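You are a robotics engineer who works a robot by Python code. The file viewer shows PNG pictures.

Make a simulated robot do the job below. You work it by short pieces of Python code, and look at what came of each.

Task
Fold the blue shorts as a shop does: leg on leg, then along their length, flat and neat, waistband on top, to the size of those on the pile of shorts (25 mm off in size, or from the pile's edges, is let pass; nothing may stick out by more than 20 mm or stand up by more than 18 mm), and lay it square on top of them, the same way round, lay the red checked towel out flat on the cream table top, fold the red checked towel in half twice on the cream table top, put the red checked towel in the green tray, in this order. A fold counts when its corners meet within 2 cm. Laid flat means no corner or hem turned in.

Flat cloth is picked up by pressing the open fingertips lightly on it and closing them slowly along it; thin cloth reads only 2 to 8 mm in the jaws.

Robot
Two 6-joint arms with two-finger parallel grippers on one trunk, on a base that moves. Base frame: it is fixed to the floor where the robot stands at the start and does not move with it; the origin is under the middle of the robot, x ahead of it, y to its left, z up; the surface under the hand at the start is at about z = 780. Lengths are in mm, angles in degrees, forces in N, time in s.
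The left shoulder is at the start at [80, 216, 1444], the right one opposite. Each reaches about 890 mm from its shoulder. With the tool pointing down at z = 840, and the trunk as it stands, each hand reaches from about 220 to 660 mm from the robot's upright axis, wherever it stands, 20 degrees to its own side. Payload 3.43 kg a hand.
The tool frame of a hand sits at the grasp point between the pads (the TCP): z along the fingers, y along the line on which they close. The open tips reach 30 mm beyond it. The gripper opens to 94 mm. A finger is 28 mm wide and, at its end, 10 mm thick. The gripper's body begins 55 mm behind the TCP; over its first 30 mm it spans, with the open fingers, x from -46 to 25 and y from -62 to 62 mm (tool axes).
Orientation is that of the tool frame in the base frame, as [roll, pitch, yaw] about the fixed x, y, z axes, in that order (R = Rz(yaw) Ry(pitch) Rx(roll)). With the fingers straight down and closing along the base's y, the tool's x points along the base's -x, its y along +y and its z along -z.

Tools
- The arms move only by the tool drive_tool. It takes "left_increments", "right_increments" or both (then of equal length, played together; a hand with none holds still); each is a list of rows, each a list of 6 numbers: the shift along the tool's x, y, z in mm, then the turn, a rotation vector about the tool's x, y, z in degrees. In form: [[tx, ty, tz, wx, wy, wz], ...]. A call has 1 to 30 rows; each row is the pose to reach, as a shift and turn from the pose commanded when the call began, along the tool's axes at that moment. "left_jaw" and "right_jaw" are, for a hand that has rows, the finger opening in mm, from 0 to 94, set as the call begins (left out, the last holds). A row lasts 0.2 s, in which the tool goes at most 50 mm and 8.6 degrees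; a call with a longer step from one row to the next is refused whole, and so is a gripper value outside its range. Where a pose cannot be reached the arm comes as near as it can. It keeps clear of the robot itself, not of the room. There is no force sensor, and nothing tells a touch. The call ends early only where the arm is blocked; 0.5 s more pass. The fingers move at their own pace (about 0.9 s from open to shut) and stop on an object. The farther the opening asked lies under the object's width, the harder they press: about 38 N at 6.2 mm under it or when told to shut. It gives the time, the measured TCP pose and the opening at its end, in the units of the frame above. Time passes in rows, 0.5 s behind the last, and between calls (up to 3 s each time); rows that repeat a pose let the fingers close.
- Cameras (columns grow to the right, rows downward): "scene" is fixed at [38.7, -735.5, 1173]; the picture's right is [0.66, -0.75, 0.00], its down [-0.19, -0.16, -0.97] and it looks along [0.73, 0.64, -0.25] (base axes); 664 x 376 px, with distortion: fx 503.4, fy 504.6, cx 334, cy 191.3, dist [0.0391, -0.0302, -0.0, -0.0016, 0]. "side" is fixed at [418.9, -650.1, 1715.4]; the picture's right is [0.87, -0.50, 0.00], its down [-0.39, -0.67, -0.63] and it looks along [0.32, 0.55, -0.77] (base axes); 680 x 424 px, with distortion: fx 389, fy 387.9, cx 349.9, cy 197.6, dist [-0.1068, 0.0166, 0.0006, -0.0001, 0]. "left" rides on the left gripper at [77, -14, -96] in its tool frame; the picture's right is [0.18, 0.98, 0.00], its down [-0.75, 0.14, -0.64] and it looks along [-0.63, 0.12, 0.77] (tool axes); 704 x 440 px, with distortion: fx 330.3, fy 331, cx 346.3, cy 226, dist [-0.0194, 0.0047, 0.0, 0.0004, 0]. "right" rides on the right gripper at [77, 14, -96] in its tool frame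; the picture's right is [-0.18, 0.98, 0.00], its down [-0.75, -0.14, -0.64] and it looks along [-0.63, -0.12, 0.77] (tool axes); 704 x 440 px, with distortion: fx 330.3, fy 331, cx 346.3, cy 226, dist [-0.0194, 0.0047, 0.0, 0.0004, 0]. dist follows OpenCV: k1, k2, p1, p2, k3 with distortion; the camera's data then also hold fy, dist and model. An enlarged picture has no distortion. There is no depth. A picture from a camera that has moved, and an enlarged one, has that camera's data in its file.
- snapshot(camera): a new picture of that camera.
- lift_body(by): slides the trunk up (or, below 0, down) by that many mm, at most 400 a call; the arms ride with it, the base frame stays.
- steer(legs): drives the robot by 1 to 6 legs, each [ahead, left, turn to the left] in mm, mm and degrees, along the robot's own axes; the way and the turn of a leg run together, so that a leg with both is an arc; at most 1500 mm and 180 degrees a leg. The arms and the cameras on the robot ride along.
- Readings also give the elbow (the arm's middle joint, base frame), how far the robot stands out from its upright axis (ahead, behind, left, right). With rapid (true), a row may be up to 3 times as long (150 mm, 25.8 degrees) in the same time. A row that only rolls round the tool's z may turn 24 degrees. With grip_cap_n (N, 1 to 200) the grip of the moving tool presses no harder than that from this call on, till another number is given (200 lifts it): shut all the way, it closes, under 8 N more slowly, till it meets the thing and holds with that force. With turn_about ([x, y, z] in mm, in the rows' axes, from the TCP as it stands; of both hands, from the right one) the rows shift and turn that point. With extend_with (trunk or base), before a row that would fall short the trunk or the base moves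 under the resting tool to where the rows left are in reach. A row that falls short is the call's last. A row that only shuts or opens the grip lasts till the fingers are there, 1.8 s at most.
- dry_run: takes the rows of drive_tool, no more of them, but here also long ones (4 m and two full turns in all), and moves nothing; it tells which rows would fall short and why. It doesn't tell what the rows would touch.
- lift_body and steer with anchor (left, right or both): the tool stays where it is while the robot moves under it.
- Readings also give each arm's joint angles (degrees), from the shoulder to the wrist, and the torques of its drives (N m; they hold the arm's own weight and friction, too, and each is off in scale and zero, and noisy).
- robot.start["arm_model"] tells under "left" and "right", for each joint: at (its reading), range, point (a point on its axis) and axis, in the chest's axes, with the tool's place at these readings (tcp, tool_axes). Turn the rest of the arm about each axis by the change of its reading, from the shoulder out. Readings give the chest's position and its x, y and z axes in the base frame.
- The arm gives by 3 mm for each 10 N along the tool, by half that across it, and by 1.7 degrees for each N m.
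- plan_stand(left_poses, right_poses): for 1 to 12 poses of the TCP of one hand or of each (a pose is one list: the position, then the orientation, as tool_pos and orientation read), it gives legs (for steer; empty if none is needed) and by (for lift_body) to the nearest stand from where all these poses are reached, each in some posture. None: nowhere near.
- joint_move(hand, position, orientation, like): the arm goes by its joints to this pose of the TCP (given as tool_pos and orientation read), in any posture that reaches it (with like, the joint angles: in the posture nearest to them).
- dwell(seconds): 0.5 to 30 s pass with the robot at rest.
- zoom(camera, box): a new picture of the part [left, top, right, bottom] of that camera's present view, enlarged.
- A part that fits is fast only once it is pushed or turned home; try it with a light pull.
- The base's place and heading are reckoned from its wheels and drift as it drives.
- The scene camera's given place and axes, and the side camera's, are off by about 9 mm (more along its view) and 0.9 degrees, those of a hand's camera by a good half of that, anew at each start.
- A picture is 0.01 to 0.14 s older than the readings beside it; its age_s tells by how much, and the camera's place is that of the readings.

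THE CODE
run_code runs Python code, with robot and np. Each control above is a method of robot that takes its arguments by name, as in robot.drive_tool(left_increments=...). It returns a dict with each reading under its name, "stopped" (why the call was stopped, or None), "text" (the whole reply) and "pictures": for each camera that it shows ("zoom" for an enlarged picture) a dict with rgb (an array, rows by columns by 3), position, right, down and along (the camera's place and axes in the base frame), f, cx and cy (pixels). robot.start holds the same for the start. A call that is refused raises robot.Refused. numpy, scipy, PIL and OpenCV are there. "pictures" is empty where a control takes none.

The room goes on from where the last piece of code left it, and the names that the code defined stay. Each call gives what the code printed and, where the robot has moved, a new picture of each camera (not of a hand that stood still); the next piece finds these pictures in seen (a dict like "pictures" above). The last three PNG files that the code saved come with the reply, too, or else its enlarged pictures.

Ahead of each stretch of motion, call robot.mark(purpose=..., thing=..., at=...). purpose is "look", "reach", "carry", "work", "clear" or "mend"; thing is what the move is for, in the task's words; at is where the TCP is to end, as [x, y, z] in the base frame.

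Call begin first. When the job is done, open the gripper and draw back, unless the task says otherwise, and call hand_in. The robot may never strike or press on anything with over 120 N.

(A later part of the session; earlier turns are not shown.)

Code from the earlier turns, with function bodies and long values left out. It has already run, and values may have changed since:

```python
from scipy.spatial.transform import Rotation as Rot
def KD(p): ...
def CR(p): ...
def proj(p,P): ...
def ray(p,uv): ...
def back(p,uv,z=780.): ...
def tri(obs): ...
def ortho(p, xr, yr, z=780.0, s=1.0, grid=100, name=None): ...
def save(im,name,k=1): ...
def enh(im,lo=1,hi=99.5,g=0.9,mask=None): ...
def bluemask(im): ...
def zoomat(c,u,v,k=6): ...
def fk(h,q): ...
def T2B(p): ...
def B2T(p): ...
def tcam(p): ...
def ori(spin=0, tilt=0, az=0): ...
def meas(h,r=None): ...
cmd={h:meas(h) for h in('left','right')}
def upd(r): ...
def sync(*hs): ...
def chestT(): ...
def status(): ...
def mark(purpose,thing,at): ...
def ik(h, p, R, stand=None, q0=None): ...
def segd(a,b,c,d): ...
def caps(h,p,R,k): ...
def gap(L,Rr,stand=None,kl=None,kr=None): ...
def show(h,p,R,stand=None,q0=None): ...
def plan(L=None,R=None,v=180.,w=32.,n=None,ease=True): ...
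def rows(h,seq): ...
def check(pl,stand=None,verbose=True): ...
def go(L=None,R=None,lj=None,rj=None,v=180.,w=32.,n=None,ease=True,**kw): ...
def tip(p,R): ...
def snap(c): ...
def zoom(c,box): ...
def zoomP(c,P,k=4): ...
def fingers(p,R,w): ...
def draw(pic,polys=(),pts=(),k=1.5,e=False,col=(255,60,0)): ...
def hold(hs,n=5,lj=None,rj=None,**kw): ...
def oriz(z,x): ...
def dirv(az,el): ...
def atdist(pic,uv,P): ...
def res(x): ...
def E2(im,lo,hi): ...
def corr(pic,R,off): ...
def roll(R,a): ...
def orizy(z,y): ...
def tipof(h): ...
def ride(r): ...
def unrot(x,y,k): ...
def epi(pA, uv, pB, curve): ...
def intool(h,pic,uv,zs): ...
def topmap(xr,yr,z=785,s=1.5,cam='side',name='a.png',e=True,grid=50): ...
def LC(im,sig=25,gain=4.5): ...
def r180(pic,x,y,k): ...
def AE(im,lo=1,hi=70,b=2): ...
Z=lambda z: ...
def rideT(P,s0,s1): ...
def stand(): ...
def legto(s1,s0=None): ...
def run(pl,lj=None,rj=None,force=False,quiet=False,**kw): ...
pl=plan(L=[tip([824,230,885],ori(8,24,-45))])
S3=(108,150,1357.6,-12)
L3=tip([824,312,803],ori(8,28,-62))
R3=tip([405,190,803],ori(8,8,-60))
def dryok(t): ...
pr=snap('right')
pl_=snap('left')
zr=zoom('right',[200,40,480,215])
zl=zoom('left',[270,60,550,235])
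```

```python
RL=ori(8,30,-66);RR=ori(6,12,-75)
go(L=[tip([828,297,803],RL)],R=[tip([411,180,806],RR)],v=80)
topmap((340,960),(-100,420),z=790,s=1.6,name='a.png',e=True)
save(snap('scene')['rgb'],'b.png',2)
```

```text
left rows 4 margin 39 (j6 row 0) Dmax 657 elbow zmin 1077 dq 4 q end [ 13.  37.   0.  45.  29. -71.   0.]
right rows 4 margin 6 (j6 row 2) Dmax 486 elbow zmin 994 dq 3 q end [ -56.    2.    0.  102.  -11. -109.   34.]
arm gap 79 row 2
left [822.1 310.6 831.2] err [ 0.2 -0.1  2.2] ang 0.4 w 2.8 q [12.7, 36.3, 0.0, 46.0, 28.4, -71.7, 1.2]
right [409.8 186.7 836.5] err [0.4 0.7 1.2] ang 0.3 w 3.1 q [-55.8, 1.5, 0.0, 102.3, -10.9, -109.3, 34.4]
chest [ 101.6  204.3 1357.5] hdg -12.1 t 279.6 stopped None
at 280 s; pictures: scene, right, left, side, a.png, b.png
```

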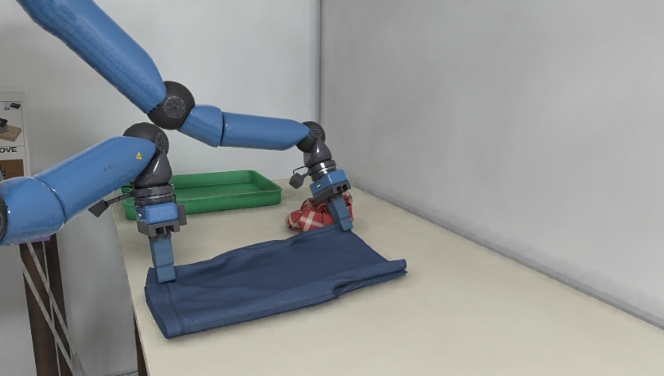

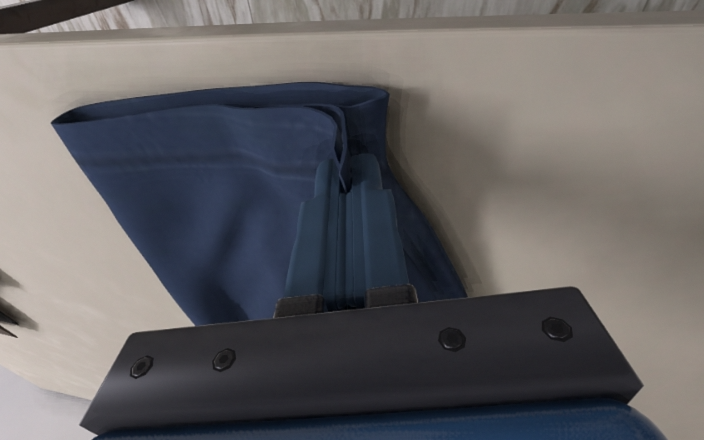

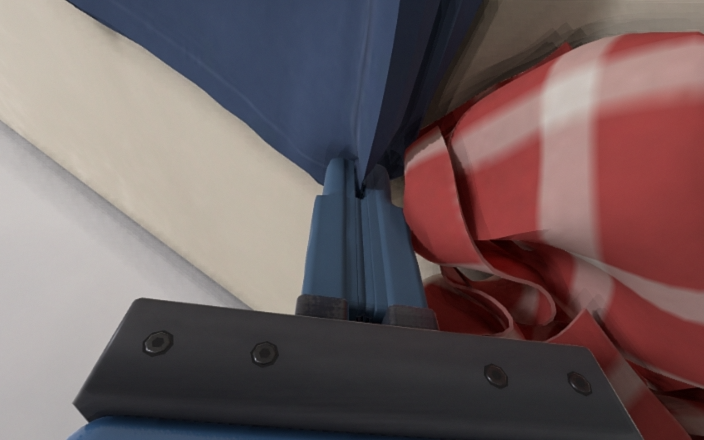

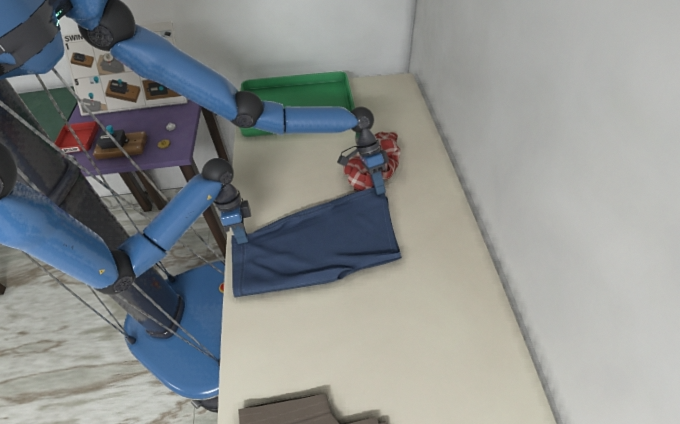

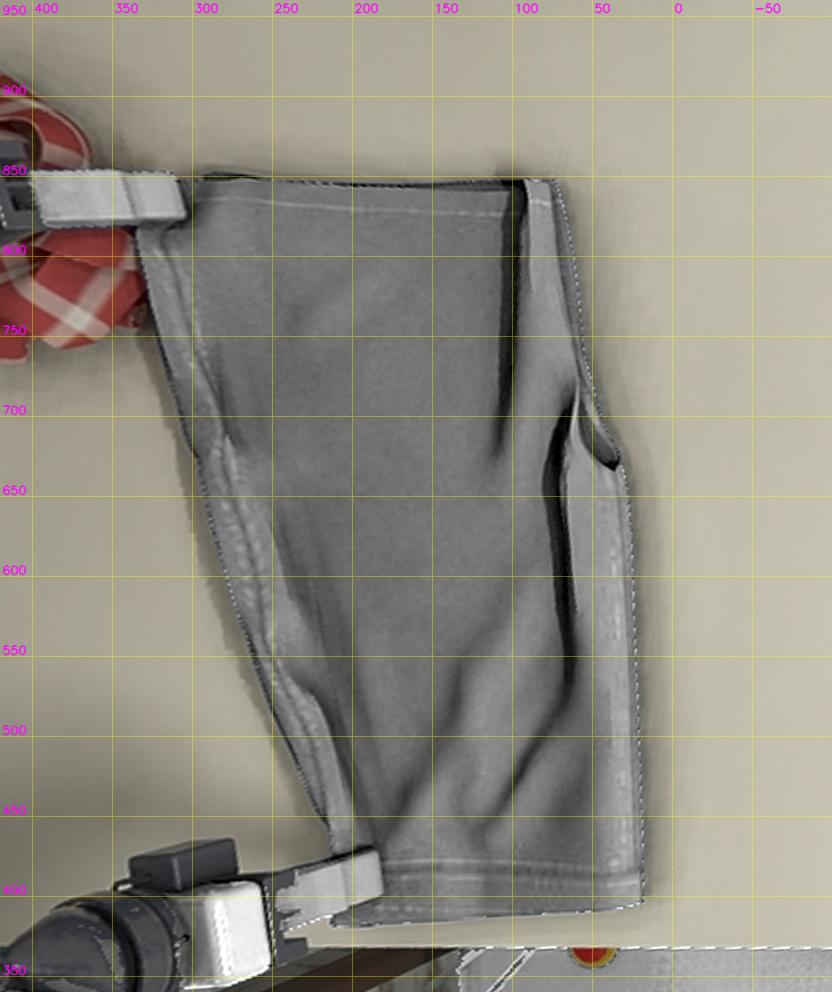

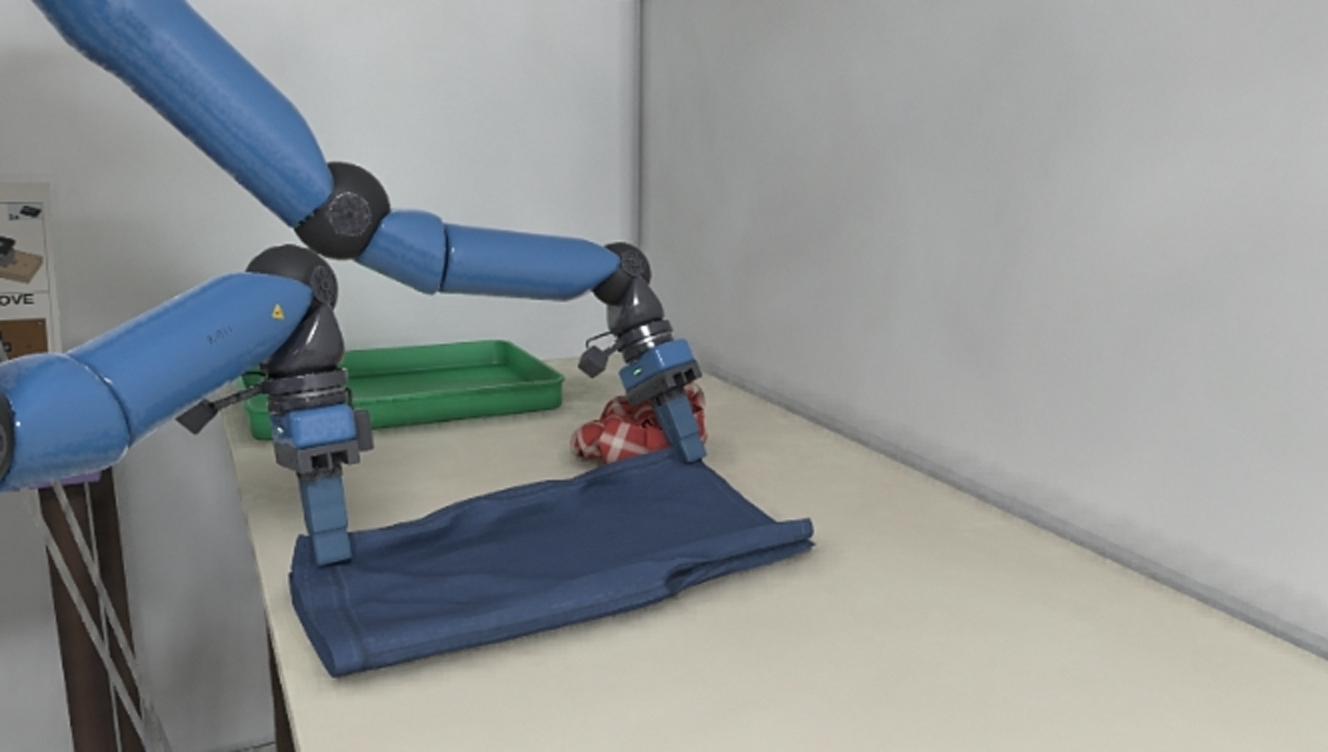

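```python
mark('clear','blue shorts',[780,300,900])
go(L=[tip([828,298,803],RL),tip([828,304,812],RL),tip([822,310,850],ori(0,26,-60)),tip([760,290,885],ori(-35,12,-40))],
   R=[tip([411,184,806],RR),tip([411,196,813],RR),tip([420,200,850],ori(10,6,-60)),tip([500,140,885],ori(40,8,0))],lj=22,rj=26,v=120,w=45)
topmap((340,960),(-100,420),z=795,s=1.6,name='a.png',e=True)
save(snap('scene')['rgb'],'b.png',2)
```

```text
left rows 9 margin 17 (j6 row 8) Dmax 655 elbow zmin 1048 dq 8 q end [  3.  26.   0.  83.   6. -98. -25.]
right rows 9 margin 1 (j6 row 4) Dmax 491 elbow zmin 998 dq 10 q end [ -38.    6.    0.  112.   -4. -111.  -15.]
arm gap 61 row 1
right hand would fall short: row 1 (row 1: the arm would meet the robot's body; short by 3.0 mm and 0.0 degrees; another posture of the arm reaches the last pose; with extend_with the robot looks for a place from which the rows are in reach)
Traceback (most recent call last):
  File "code125", line 2, in <module>
    go(L=[tip([828,298,803],RL),tip([828,304,812],RL),tip([822,310,850],ori(0,26,-60)),tip([760,290,885],ori(-35,12,-40))],
    ~~^^^^^^^^^^^^^^^^^^^^^^^^^^^^^^^^^^^^^^^^^^^^^^^^^^^^^^^^^^^^^^^^^^^^^^^^^^^^^^^^^^^^^^^^^^^^^^^^^^^^^^^^^^^^^^^^^^^^^
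  File "code10", line 106, in go
    return run(plan(L,R,v,w,n,ease),lj,rj,**kw)
  File "code121", line 9, in run
    print(d['text']);raise RuntimeError('dry run fails')
                     ^^^^^^^^^^^^^^^^^^^^^^^^^^^^^^^^^^^
RuntimeError: dry run fails
at 280 s; pictures: scene, side
```

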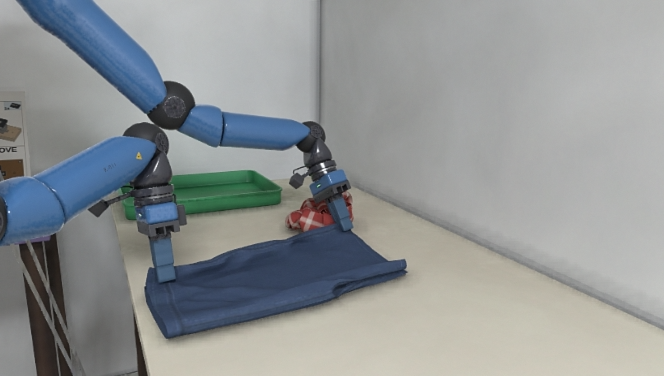

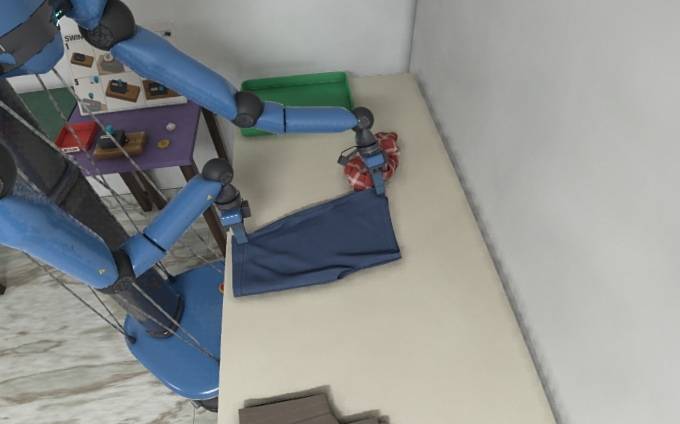

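```python
go(L=[tip([828,298,803],RL),tip([828,304,812],RL),tip([822,310,850],ori(0,26,-60)),tip([760,290,885],ori(-35,12,-40))],
   R=[tip([411,184,806],ori(6,10,-75)),tip([411,196,813],ori(6,6,-70)),tip([422,200,850],ori(10,3,0)),tip([500,140,885],ori(40,10,0))],lj=22,rj=26,v=120,w=45)
topmap((340,960),(-100,420),z=795,s=1.6,name='a.png',e=True)
save(snap('scene')['rgb'],'b.png',2)
```

```text
left rows 9 margin 17 (j6 row 8) Dmax 656 elbow zmin 1048 dq 8 q end [  3.  26.   0.  83.   6. -98. -25.]
right rows 9 margin 3 (j6 row 5) Dmax 482 elbow zmin 996 dq 9 q end [ -39.    5.    0.  113.   -5. -109.  -15.]
arm gap 81 row 3
left [754.5 296.  915.8] err [-0.8  2.   1.5] ang 0.3 w 21.8 q [3.3, 25.5, 0.0, 83.7, 6.0, -98.7, -24.8]
right [494.5 140.2 914. ] err [-0.3  0.2 -0.5] ang 0.3 w 25.9 q [-38.8, 4.6, 0.0, 113.5, -4.6, -109.2, -15.0]
chest [ 101.6  204.7 1357.5] hdg -12.1 t 282.1 stopped None
at 282 s; pictures: scene, right, left, side, a.png, b.png
```

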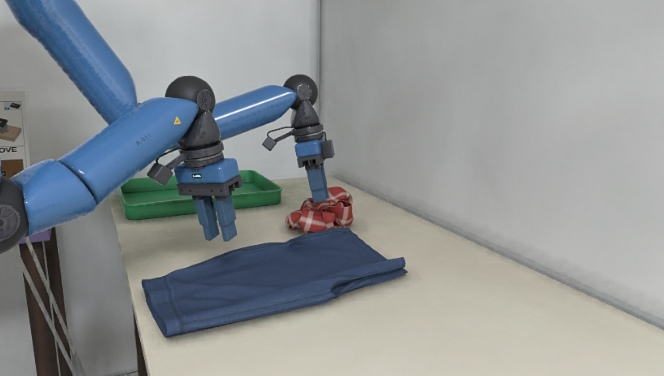

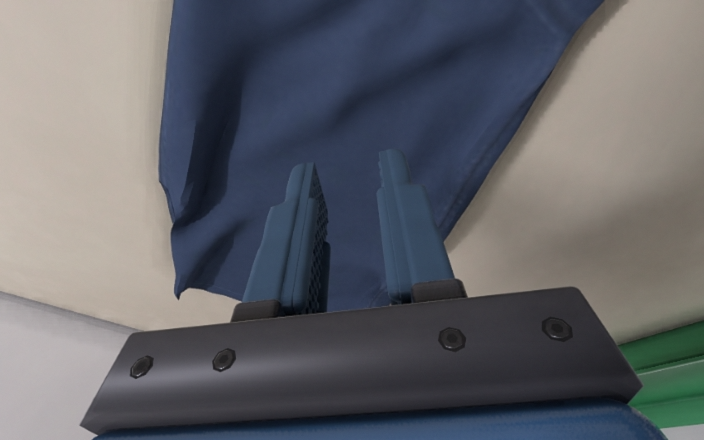

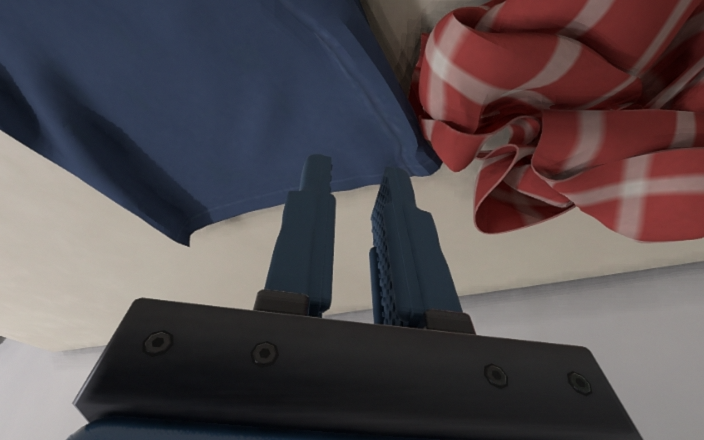

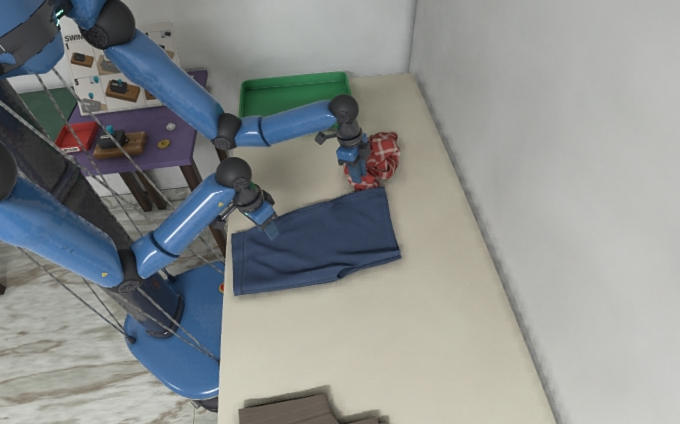

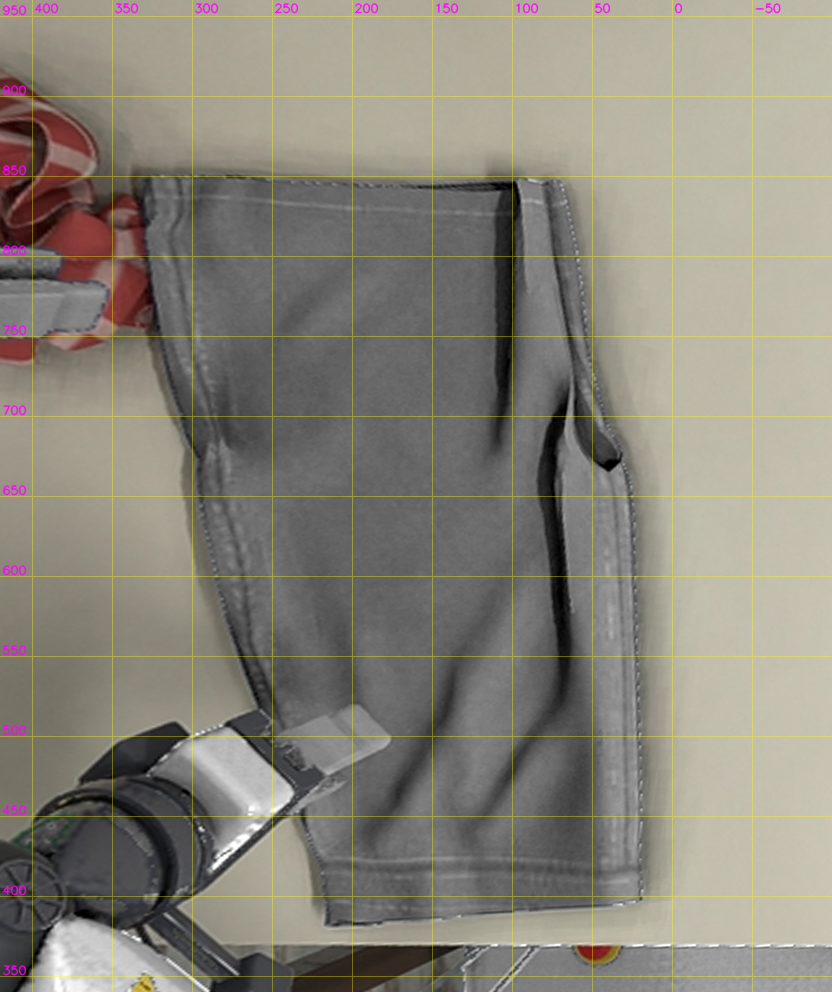

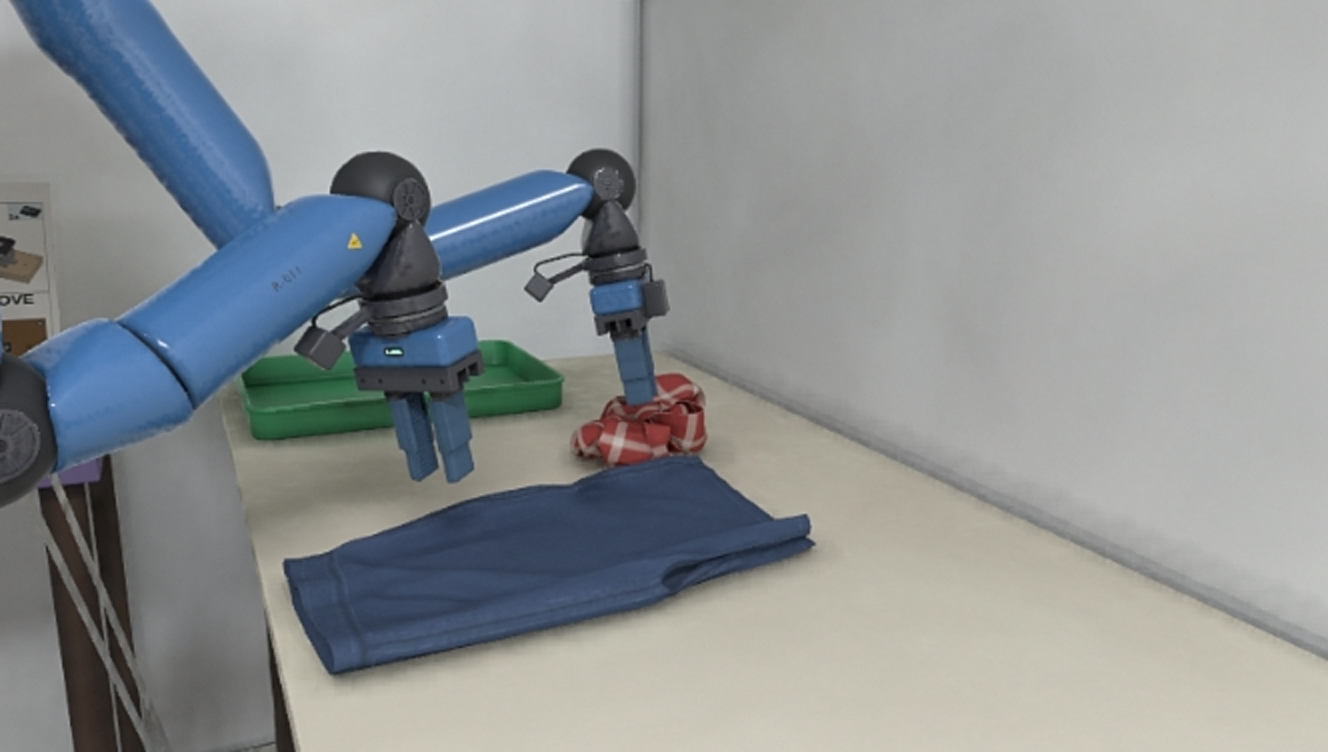

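```python
zc=zoomP('scene',[740,60,800],4);zs=zoomP('side',[740,60,800],4)
save(LC(zc['rgb'],gain=3),'a.png',2);save(LC(zs['rgb'],gain=3),'b.png',2)
zc2=zoomP('scene',[450,100,800],4);save(LC(zc2['rgb'],gain=3),'c.png',2)
```

```text
at 282 s; pictures: a.png, b.png, c.png
```

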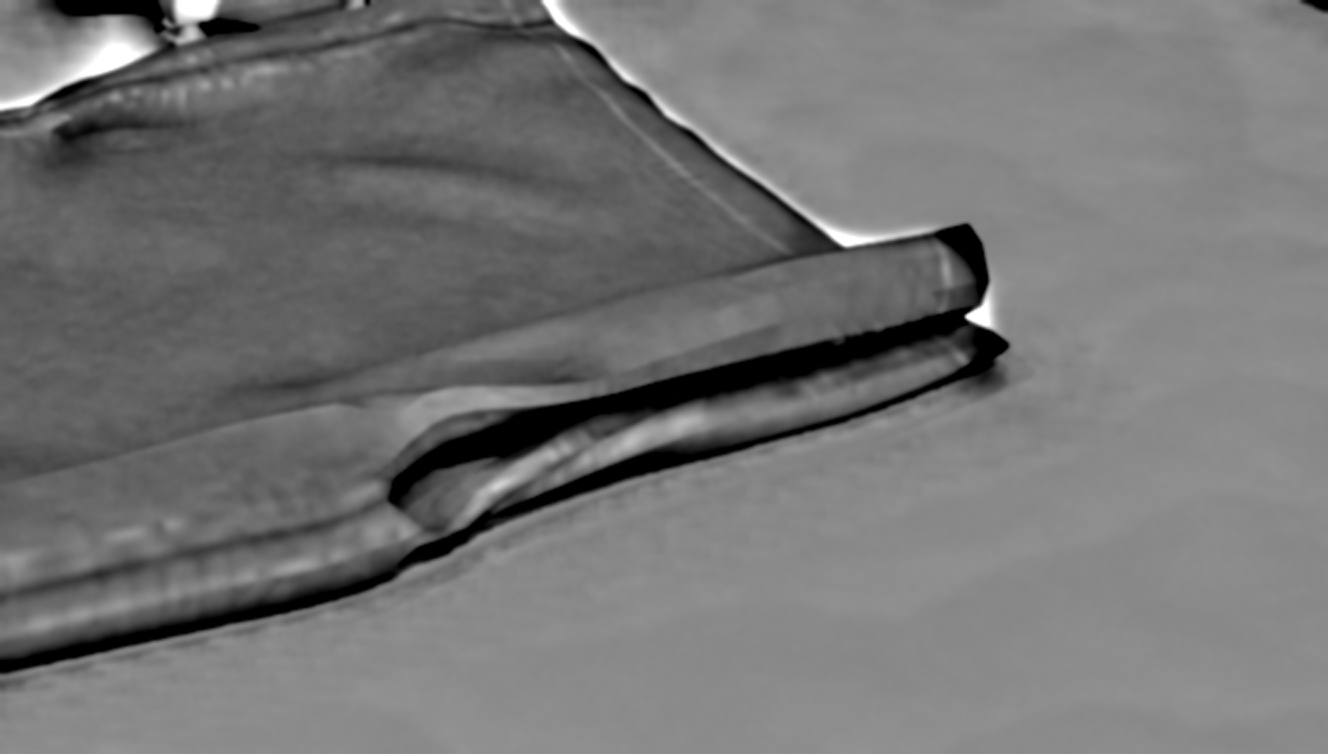

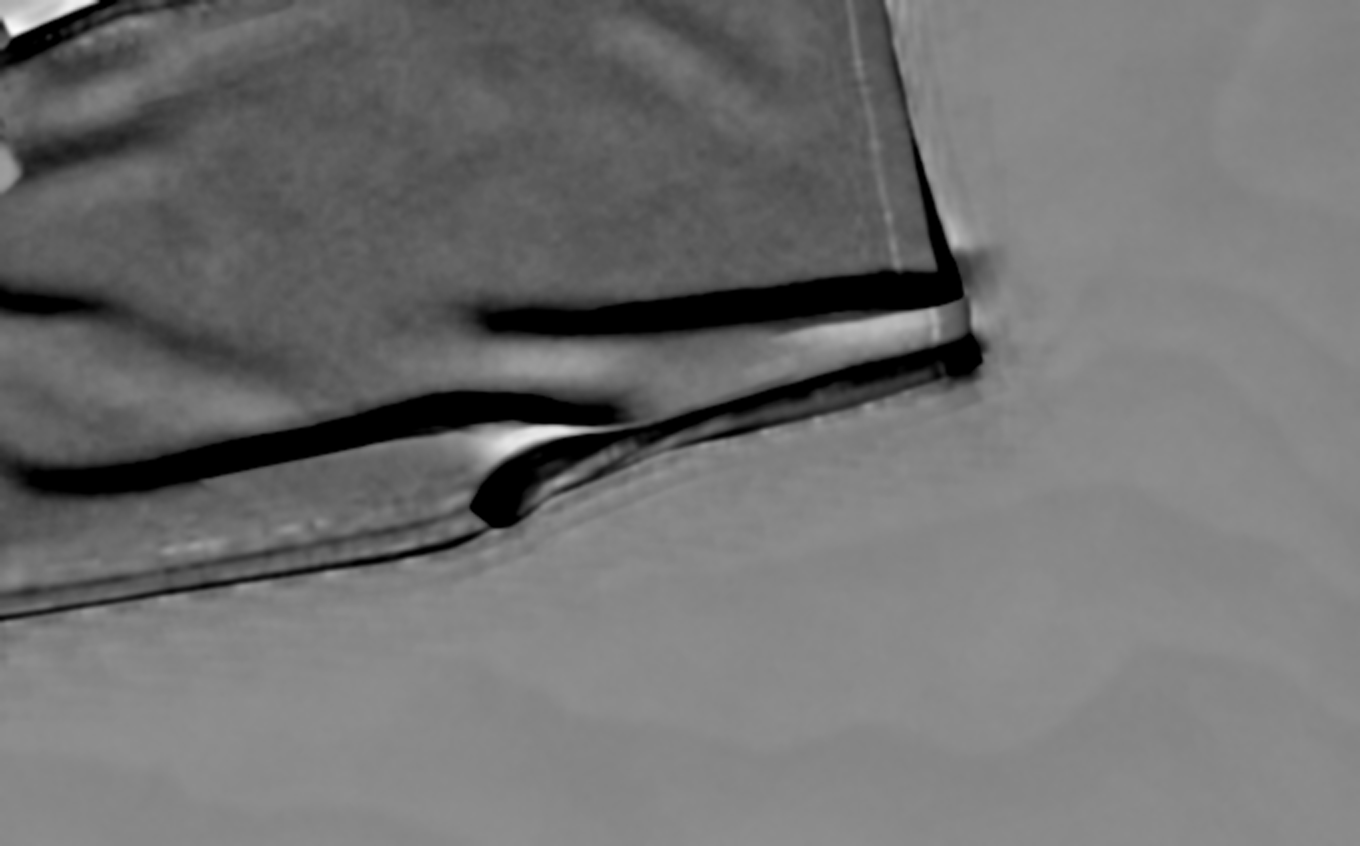

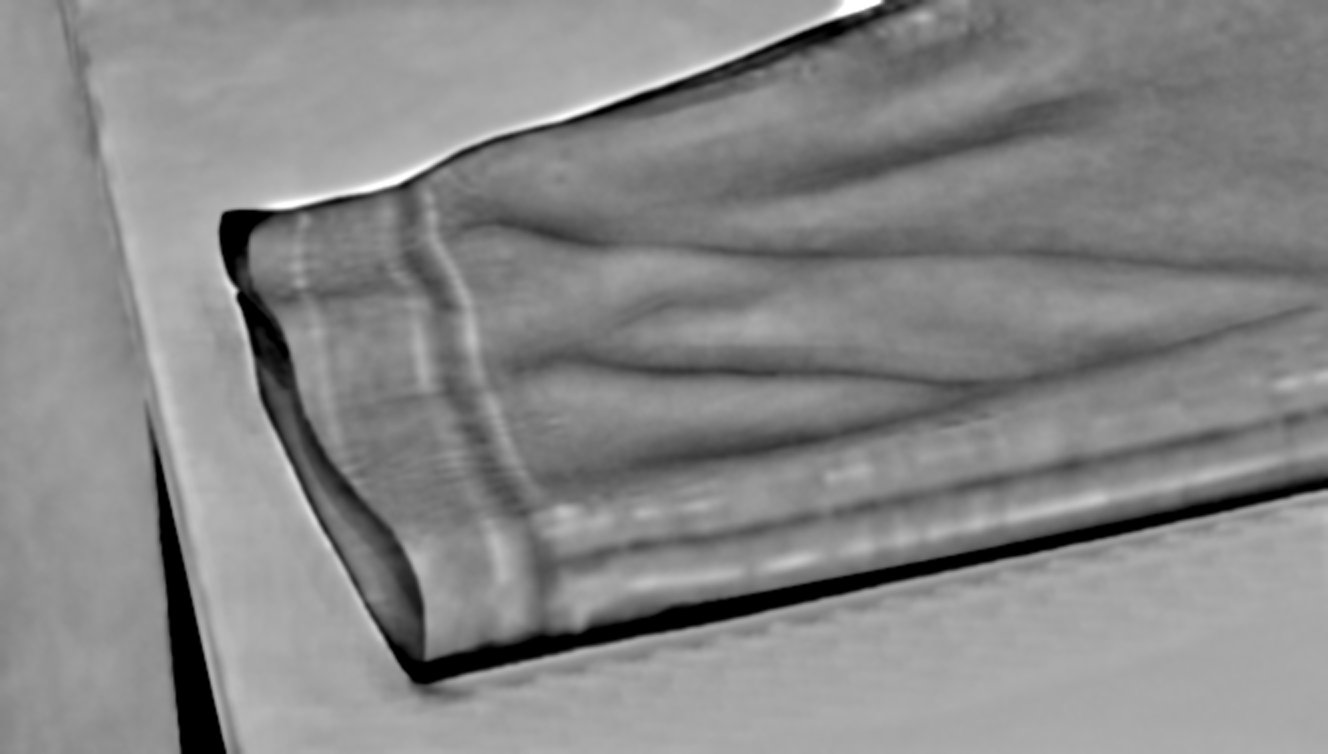

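```python
def placepose(h,v,z,tilt,pit=0):
    u=658 if h=='left' else 471
    u+= -0.04*(v+500)
    sp=-179 if h=='left' else 1
    R=Rot.from_euler('y',-pit,degrees=True).as_matrix()@ori(sp,tilt,91)
    return tip([u,v+(7 if h=='left' else 0),z],R)
q0L=np.array([0,20,0,80,0,-90,-120.]);q0R=np.array([0,20,0,80,0,-90,20.])
res=[]
for hd in(-30,-40,-50,-60):
 for cu in(110,150,190,230):
  for cv in(-260,-220,-180,-140,-100):
   for cz in(1400,1440,1470,1505):
    st=(cu,cv,cz,hd);sc=[];ch=[]
    for (v,z,tl) in((-330,985,(-40,-25,-10,0)),(-497,835,(15,))):
        best={}
        for h,q0 in(('left',q0L),('right',q0R)):
            c=[]
            for t in tl:
                P=placepose(h,v,z,t);k=ik(h,*P,st,q0);c.append((min(k['margin'],(679-k['D'])/2,k['q'][0]+55 if h=='right' else 99)-abs(t)*0.03,t,P,k))
            best[h]=max(c,key=lambda x:x[0])
        g=gap(best['left'][2],best['right'][2],kl=best['left'][3],kr=best['right'][3])
        sc+=[best['left'][0],best['right'][0],g/3];ch+=[best['left'][1],best['right'][1]]
    res.append((min(sc),st,np.round(sc),ch))
res.sort(key=lambda x:-x[0])
for r_ in res[:20]:print(r_)
```

```text
(np.float64(-0.19079160757254954), (150, -220, 1470, -40), array([12., -0., 18., -0., 24., 20.]), [-25, 0, 15, 15])
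(np.float64(-0.7431119110893718), (230, -100, 1470, -60), array([20., -1., 34.,  5., 24., 25.]), [-40, 0, 15, 15])
(np.float64(-1.0197525558541087), (150, -100, 1440, -60), array([20., -1., 31., -1.,  7., 22.]), [-40, 0, 15, 15])
(np.float64(-1.0495258491800499), (110, -180, 1440, -50), array([15., -1., 23.,  2., 22., 19.]), [-40, 0, 15, 15])
(np.float64(-1.609756891737696), (150, -180, 1470, -50), array([13., -2., 25.,  2., 27., 21.]), [-40, 0, 15, 15])
(np.float64(-1.8246515176808131), (190, -220, 1470, -40), array([13., -2., 21.,  8., 22., 21.]), [-25, 0, 15, 15])
(np.float64(-1.8959213766101186), (190, -260, 1470, -30), array([12., -2., 18.,  6., 22., 20.]), [-25, 0, 15, 15])
(np.float64(-1.9391356505410613), (230, -140, 1470, -50), array([21., -2., 34.,  3., 20., 24.]), [-40, 0, 15, 15])
(np.float64(-1.9760278723068267), (190, -100, 1470, -60), array([22.,  1., 34., -2., 11., 24.]), [-40, 0, 15, 15])
(np.float64(-2.283724925159703), (190, -180, 1470, -50), array([14., -2., 22., 11., 23., 22.]), [-25, 0, 15, 15])
(np.float64(-2.283724925159703), (190, -180, 1505, -50), array([20., -2., 26., -1., 29., 23.]), [-25, 0, 15, 15])
(np.float64(-2.455402555667135), (230, -180, 1470, -40), array([22., -2., 34.,  2., 19., 24.]), [-40, 0, 15, 15])
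(np.float64(-2.4622137219870552), (110, -220, 1440, -40), array([14., -2., 22., -1., 21., 19.]), [-40, 0, 15, 15])
(np.float64(-2.559841857199814), (230, -220, 1470, -30), array([19., -3., 32.,  0., 20., 23.]), [-40, 0, 15, 15])
(np.float64(-2.594703010569515), (190, -220, 1505, -40), array([19., -2., 24., -3., 28., 23.]), [-25, 0, 15, 15])
(np.float64(-3.0146335458440134), (230, -140, 1470, -60), array([16., -3., 31., 19., 23., 24.]), [-40, 0, 15, 15])
(np.float64(-3.0146335458440134), (230, -140, 1505, -60), array([21., -3., 30.,  8., 21., 24.]), [-25, 0, 15, 15])
(np.float64(-3.1097197643320555), (230, -180, 1470, -50), array([17., -3., 26., 18., 21., 23.]), [-25, 0, 15, 15])
(np.float64(-3.1097197643320555), (230, -180, 1505, -50), array([22., -3., 29.,  6., 27., 24.]), [-25, 0, 15, 15])
(np.float64(-3.203046526461975), (190, -140, 1470, -60), array([15., -3., 24., 12., 19., 22.]), [-25, 0, 15, 15])
at 282 s; pictures: none, as the robot has not moved
```

```python
res=[]
for hd in(-30,-40,-50,-60):
 for cu in(110,150,190,230):
  for cv in(-250,-220,-180,-140,-100):
   for cz in(1440,1470,1505):
    st=(cu,cv,cz,hd);sc=[];ch=[]
    for (v,z,tl) in((-300,1010,(-25,-10,0)),(-497,835,(18,))):
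        best={}
        for h,q0 in(('left',q0L),('right',q0R)):
            c=[]
            for t in tl:
                P=placepose(h,v,z,t,pit=10);k=ik(h,*P,st,q0);c.append((min(k['margin'],(679-k['D'])/2,k['q'][0]+50 if h=='right' else 99)-abs(t)*0.03,t,P,k))
            best[h]=max(c,key=lambda x:x[0])
        g=gap(best['left'][2],best['right'][2],kl=best['left'][3],kr=best['right'][3])
        sc+=[best['left'][0],best['right'][0],g/3];ch+=[best['left'][1],best['right'][1]]
    res.append((round(min(sc),1),st,np.round(sc),ch))
res.sort(key=lambda x:-x[0])
for r_ in res[:20]:print(r_)
print(np.round(placepose('right',-300,1000,0,10)[1][:,2],2))
```

```text
(np.float64(-3.9), (230, -100, 1440, -50), array([10., -3., 29., -4., 19., 26.]), [-25, 0, 18, 18])
(np.float64(-4.7), (230, -140, 1440, -40), array([11., -3., 27., -5., 19., 26.]), [-25, 0, 18, 18])
(np.float64(-5.3), (150, -220, 1440, -30), array([11., -5., 14., -5., 24., 22.]), [-25, 0, 18, 18])
(np.float64(-5.4), (230, -180, 1440, -30), array([13., -5., 24., -5., 20., 25.]), [-25, 0, 18, 18])
(np.float64(-5.4), (150, -180, 1440, -40), array([12., -5., 16., -3., 24., 23.]), [-25, 0, 18, 18])
(np.float64(-5.9), (150, -140, 1440, -50), array([13., -6., 18., -1., 26., 23.]), [-25, 0, 18, 18])
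(np.float64(-6.1), (230, -100, 1440, -60), array([ 5., -6., 26., 12., 22., 26.]), [-25, 0, 18, 18])
(np.float64(-6.1), (230, -100, 1470, -60), array([10., -6., 28.,  3., 28., 26.]), [-25, 0, 18, 18])
(np.float64(-6.5), (190, -140, 1440, -50), array([11., -7., 21.,  6., 23., 24.]), [-25, 0, 18, 18])
(np.float64(-6.5), (190, -140, 1470, -50), array([15., -7., 23., -3., 28., 25.]), [-25, 0, 18, 18])
(np.float64(-6.5), (190, -100, 1440, -60), array([10., -6., 22.,  7., 26., 25.]), [-25, 0, 18, 18])
(np.float64(-6.5), (190, -100, 1470, -60), array([14., -6., 24., -2., 19., 25.]), [-25, 0, 18, 18])
(np.float64(-6.7), (110, -250, 1440, -30), array([10., -7.,  8., -4., 27., 20.]), [-25, 0, 18, 18])
(np.float64(-6.8), (150, -100, 1440, -60), array([13., -7., 19.,  0., 15., 23.]), [-25, 0, 18, 18])
(np.float64(-7.3), (190, -180, 1440, -40), array([13., -7., 19.,  4., 22., 24.]), [-25, 0, 18, 18])
(np.float64(-7.3), (190, -180, 1470, -40), array([17., -7., 21., -5., 27., 24.]), [-25, 0, 18, 18])
(np.float64(-7.4), (230, -140, 1440, -50), array([ 6., -7., 25., 12., 20., 25.]), [-25, 0, 18, 18])
(np.float64(-7.4), (230, -140, 1470, -50), array([11., -7., 27.,  3., 25., 26.]), [-25, 0, 18, 18])
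(np.float64(-7.5), (110, -100, 1440, -60), array([12., -7., 16., -8.,  2., 22.]), [-25, 0, 18, 18])
(np.float64(-7.7), (230, -100, 1505, -60), array([16., -6., 24., -8., 18., 26.]), [-10, 0, 18, 18])
[ 0.2  0.  -1. ]
at 282 s; pictures: none, as the robot has not moved
```

```python
res=[]
for hd in(-20,-30,-40,-50):
 for cu in(110,150,190,230):
  for cv in(-250,-220,-180,-140,-100):
    sc=[];ch=[]
    for (v,z,tl,cz) in((-310,1000,(-30,-15,0),1503),(-410,905,(-10,0),1503),(-410,905,(-10,0),1410),(-497,835,(18,),1410)):
        best={};st=(cu,cv,cz,hd)
        for h,q0 in(('left',q0L),('right',q0R)):
            c=[]
            for t in tl:
                P=placepose(h,v,z,t,pit=6);k=ik(h,*P,st,q0);c.append((min(k['margin'],(679-k['D'])/2,k['q'][0]+53 if h=='right' else 99)-abs(t)*0.03,t,P,k))
            best[h]=max(c,key=lambda x:x[0])
        g=gap(best['left'][2],best['right'][2],kl=best['left'][3],kr=best['right'][3])
        sc+=[best['left'][0],best['right'][0],g/3];ch+=[best['left'][1],best['right'][1]]
    res.append((round(float(min(sc)),1),(cu,cv,hd),np.round(sc),ch))
res.sort(key=lambda x:-x[0])
for r_ in res[:14]:print(r_)
```

```text
(2.7, (230, -100, -50), array([22.,  5., 33., 32., 22., 28., 15., 10., 22.,  3., 12., 25.]), [-30, 0, -10, 0, -10, -10, 18, 18])
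(1.7, (230, -140, -40), array([24.,  4., 33., 32., 23., 27., 15.,  9., 21.,  2., 11., 25.]), [-30, 0, -10, 0, -10, -10, 18, 18])
(0.8, (230, -180, -30), array([25.,  2., 32., 32., 24., 26., 16.,  8., 26.,  1., 11., 24.]), [-30, 0, -10, 0, -10, 0, 18, 18])
(-0.0, (150, -220, -30), array([15.,  0., 16., 33., 17., 20., 16.,  8., 20., -0., 16., 21.]), [-15, 0, -10, 0, -10, 0, 18, 18])
(-0.3, (150, -180, -40), array([18., -0., 25., 32., 15., 22., 16.,  8., 22.,  2., 16., 22.]), [-30, 0, -10, 0, -10, 0, 18, 18])
(-1.0, (230, -220, -20), array([23., -1., 29., 32., 22., 24., 16., 10., 25.,  0., 14., 23.]), [-30, 0, -10, 0, -10, 0, 18, 18])
(-1.2, (150, -140, -50), array([19., -1., 26., 32., 13., 23., 15., 10., 23.,  5., 18., 22.]), [-30, 0, -10, 0, -10, 0, 18, 18])
(-1.4, (190, -250, -20), array([16., -1., 23., 32., 17., 20., 16.,  8., 21.,  3., 16., 21.]), [-30, 0, -10, 0, -10, 0, 18, 18])
(-1.4, (110, -250, -30), array([15., -1., 11., 29., 13., 16., 16.,  9., 16.,  1., 18., 18.]), [-15, 0, -10, 0, -10, 0, 18, 18])
(-1.7, (190, -140, -50), array([22., -2., 29., 31., 14., 25., 15.,  8., 25., 12., 15., 23.]), [-30, 0, -10, 0, -10, 0, 18, 18])
(-1.8, (190, -180, -40), array([20., -2., 27., 31., 15., 24., 15.,  8., 16., 10., 14., 23.]), [-30, 0, -10, 0, -10, -10, 18, 18])
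(-2.2, (230, -140, -50), array([19., -2., 32., 31., 15., 27., 14.,  8., 20., 14., 12., 25.]), [-30, 0, -10, 0, -10, -10, 18, 18])
(-2.4, (190, -220, -30), array([18., -2., 25., 32., 16., 22., 15.,  7., 23.,  9., 14., 22.]), [-30, 0, -10, 0, -10, 0, 18, 18])
(-3.5, (190, -100, -50), array([26.,  5., 33., 32., 20., 26., 16., 11., 19., -3., 15., 24.]), [-30, 0, -10, 0, -10, -10, 18, 18])
at 282 s; pictures: none, as the robot has not moved
```

```python
res=[]
for hd in(-30,-35,-40,-45,-50):
 for cu in(150,180,210):
  for cv in(-200,-170,-140,-110,-80):
   for cz2 in(1330,1370):
    sc=[];ch=[]
    for (v,z,tl,cz) in((-310,1005,(-30,-15,0),1503),(-440,880,(-10,0),1503),(-440,880,(-10,0),cz2),(-497,835,(16,),cz2)):
        best={};st=(cu,cv,cz,hd)
        for h,q0 in(('left',q0L),('right',q0R)):
            c=[]
            for t in tl:
                P=placepose(h,v,z,t,pit=6);k=ik(h,*P,st,q0);c.append((min(k['margin'],(679-k['D'])/2,k['q'][0]+53 if h=='right' else 99)-abs(t)*0.03,t,P,k))
            best[h]=max(c,key=lambda x:x[0])
        g=gap(best['left'][2],best['right'][2],kl=best['left'][3],kr=best['right'][3])
        sc+=[best['left'][0],best['right'][0],g/3];ch+=[best['left'][1],best['right'][1]]
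    res.append((round(float(min(sc)),1),(cu,cv,hd,cz2),np.round(sc),ch))
res.sort(key=lambda x:-x[0])
for r_ in res[:14]:print(r_)
```

```text
(6.3, (210, -110, -45, 1370), array([25.,  6., 33., 38., 28., 27., 15.,  8., 21.,  9.,  6., 24.]), [-30, 0, -10, 0, -10, -10, 16, 16])
(5.4, (210, -80, -50, 1370), array([25.,  7., 33., 39., 28., 28., 15.,  9., 22.,  5.,  8., 25.]), [-30, 0, -10, 0, -10, -10, 16, 16])
(5.1, (210, -170, -30, 1370), array([27.,  5., 31., 39., 29., 26., 15.,  6., 19.,  7.,  6., 23.]), [-30, 0, -10, 0, -10, -10, 16, 16])
(5.1, (180, -140, -40, 1370), array([26.,  5., 30., 39., 27., 26., 16.,  7., 19.,  7.,  7., 23.]), [-30, 0, -10, 0, -10, -10, 16, 16])
(4.4, (210, -140, -40, 1370), array([25.,  4., 32., 38., 28., 27., 15.,  7., 20., 12.,  6., 24.]), [-30, 0, -10, 0, -10, -10, 16, 16])
(3.7, (180, -110, -45, 1370), array([28.,  7., 32., 40., 27., 26., 16.,  9., 20.,  4.,  8., 23.]), [-30, 0, -10, 0, -10, -10, 16, 16])
(3.5, (150, -170, -35, 1370), array([21.,  5., 27., 37., 26., 24., 16.,  6., 16.,  3.,  9., 21.]), [-30, 0, -10, 0, -10, -10, 16, 16])
(3.5, (180, -170, -35, 1370), array([24.,  3., 28., 39., 26., 25., 15.,  6., 18., 10.,  7., 22.]), [-30, 0, -10, 0, -10, -10, 16, 16])
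(3.5, (210, -140, -35, 1370), array([28.,  6., 33., 39., 29., 27., 16.,  7., 20.,  4.,  5., 24.]), [-30, 0, -10, 0, -10, -10, 16, 16])
(3.4, (150, -200, -30, 1370), array([19.,  3., 25., 38., 25., 22., 16.,  5., 14.,  6.,  9., 20.]), [-30, 0, -10, 0, -10, -10, 16, 16])
(3.4, (150, -80, -50, 1330), array([28.,  7., 32., 32., 24., 26., 11.,  5., 19.,  3.,  6., 23.]), [-30, 0, -10, 0, -10, -10, 16, 16])
(3.3, (180, -80, -50, 1330), array([29.,  7., 33., 39., 26., 27., 10.,  3., 21.,  9.,  3., 24.]), [-30, 0, -10, 0, -10, -10, 16, 16])
(3.1, (150, -110, -50, 1330), array([24.,  3., 29., 39., 21., 25.,  9.,  4., 18., 11.,  6., 22.]), [-30, 0, -10, 0, -10, -10, 16, 16])
(3.1, (150, -110, -50, 1370), array([24.,  3., 29., 39., 21., 25., 16., 11., 18.,  7., 12., 22.]), [-30, 0, -10, 0, -10, -10, 16, 16])
at 282 s; pictures: none, as the robot has not moved
```

```python
PL=ori(-87,4,92);PR=ori(93,4,92)
mark('reach','blue shorts: second fold line',[657,76,812])
go(L=[tip([648,262,838],PL)],R=[tip([657,76,842],PR)],lj=60,rj=60,v=180,w=40)
pr=snap('right');pl_=snap('left')
def foot(h,z,w):
    p,R=meas(h);t=p+30*R[:,2];p2=p+np.array([0,0,z-t[2]]);return fingers(p2,R,w)
save(draw(pr,foot('right',800,60),k=2),'a.png');save(draw(pl_,foot('left',795,60),k=2),'b.png')
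zs=zoomP('side',[660,170,800],2.5);save(draw(zs,fingers(*meas('left'),60)+fingers(*meas('right'),60),k=2),'c.png')
```

```text
left rows 8 margin 7 (j6 row 7) Dmax 557 elbow zmin 1019 dq 7 q end [  -8.   16.    0.   90.   -4. -108.  -68.]
right rows 8 margin 7 (j6 row 0) Dmax 600 elbow zmin 1001 dq 10 q end [-21.  29.   0.  70.   4. -99. -83.]
arm gap 82 row 7
left [648.7 261.9 868.9] err [0.7 2.  1. ] ang 0.2 w 59.5 q [-7.6, 15.8, 0.0, 90.7, -4.1, -108.0, -68.5]
right [656.6  74.2 870.5] err [-0.4  0.3 -1.4] ang 0.1 w 60.1 q [-21.1, 29.3, 0.0, 70.3, 4.2, -99.2, -83.5]
chest [ 101.7  204.5 1357.5] hdg -12.1 t 284.4 stopped None
at 284 s; pictures: scene, right, left, side, a.png, b.png, c.png
```

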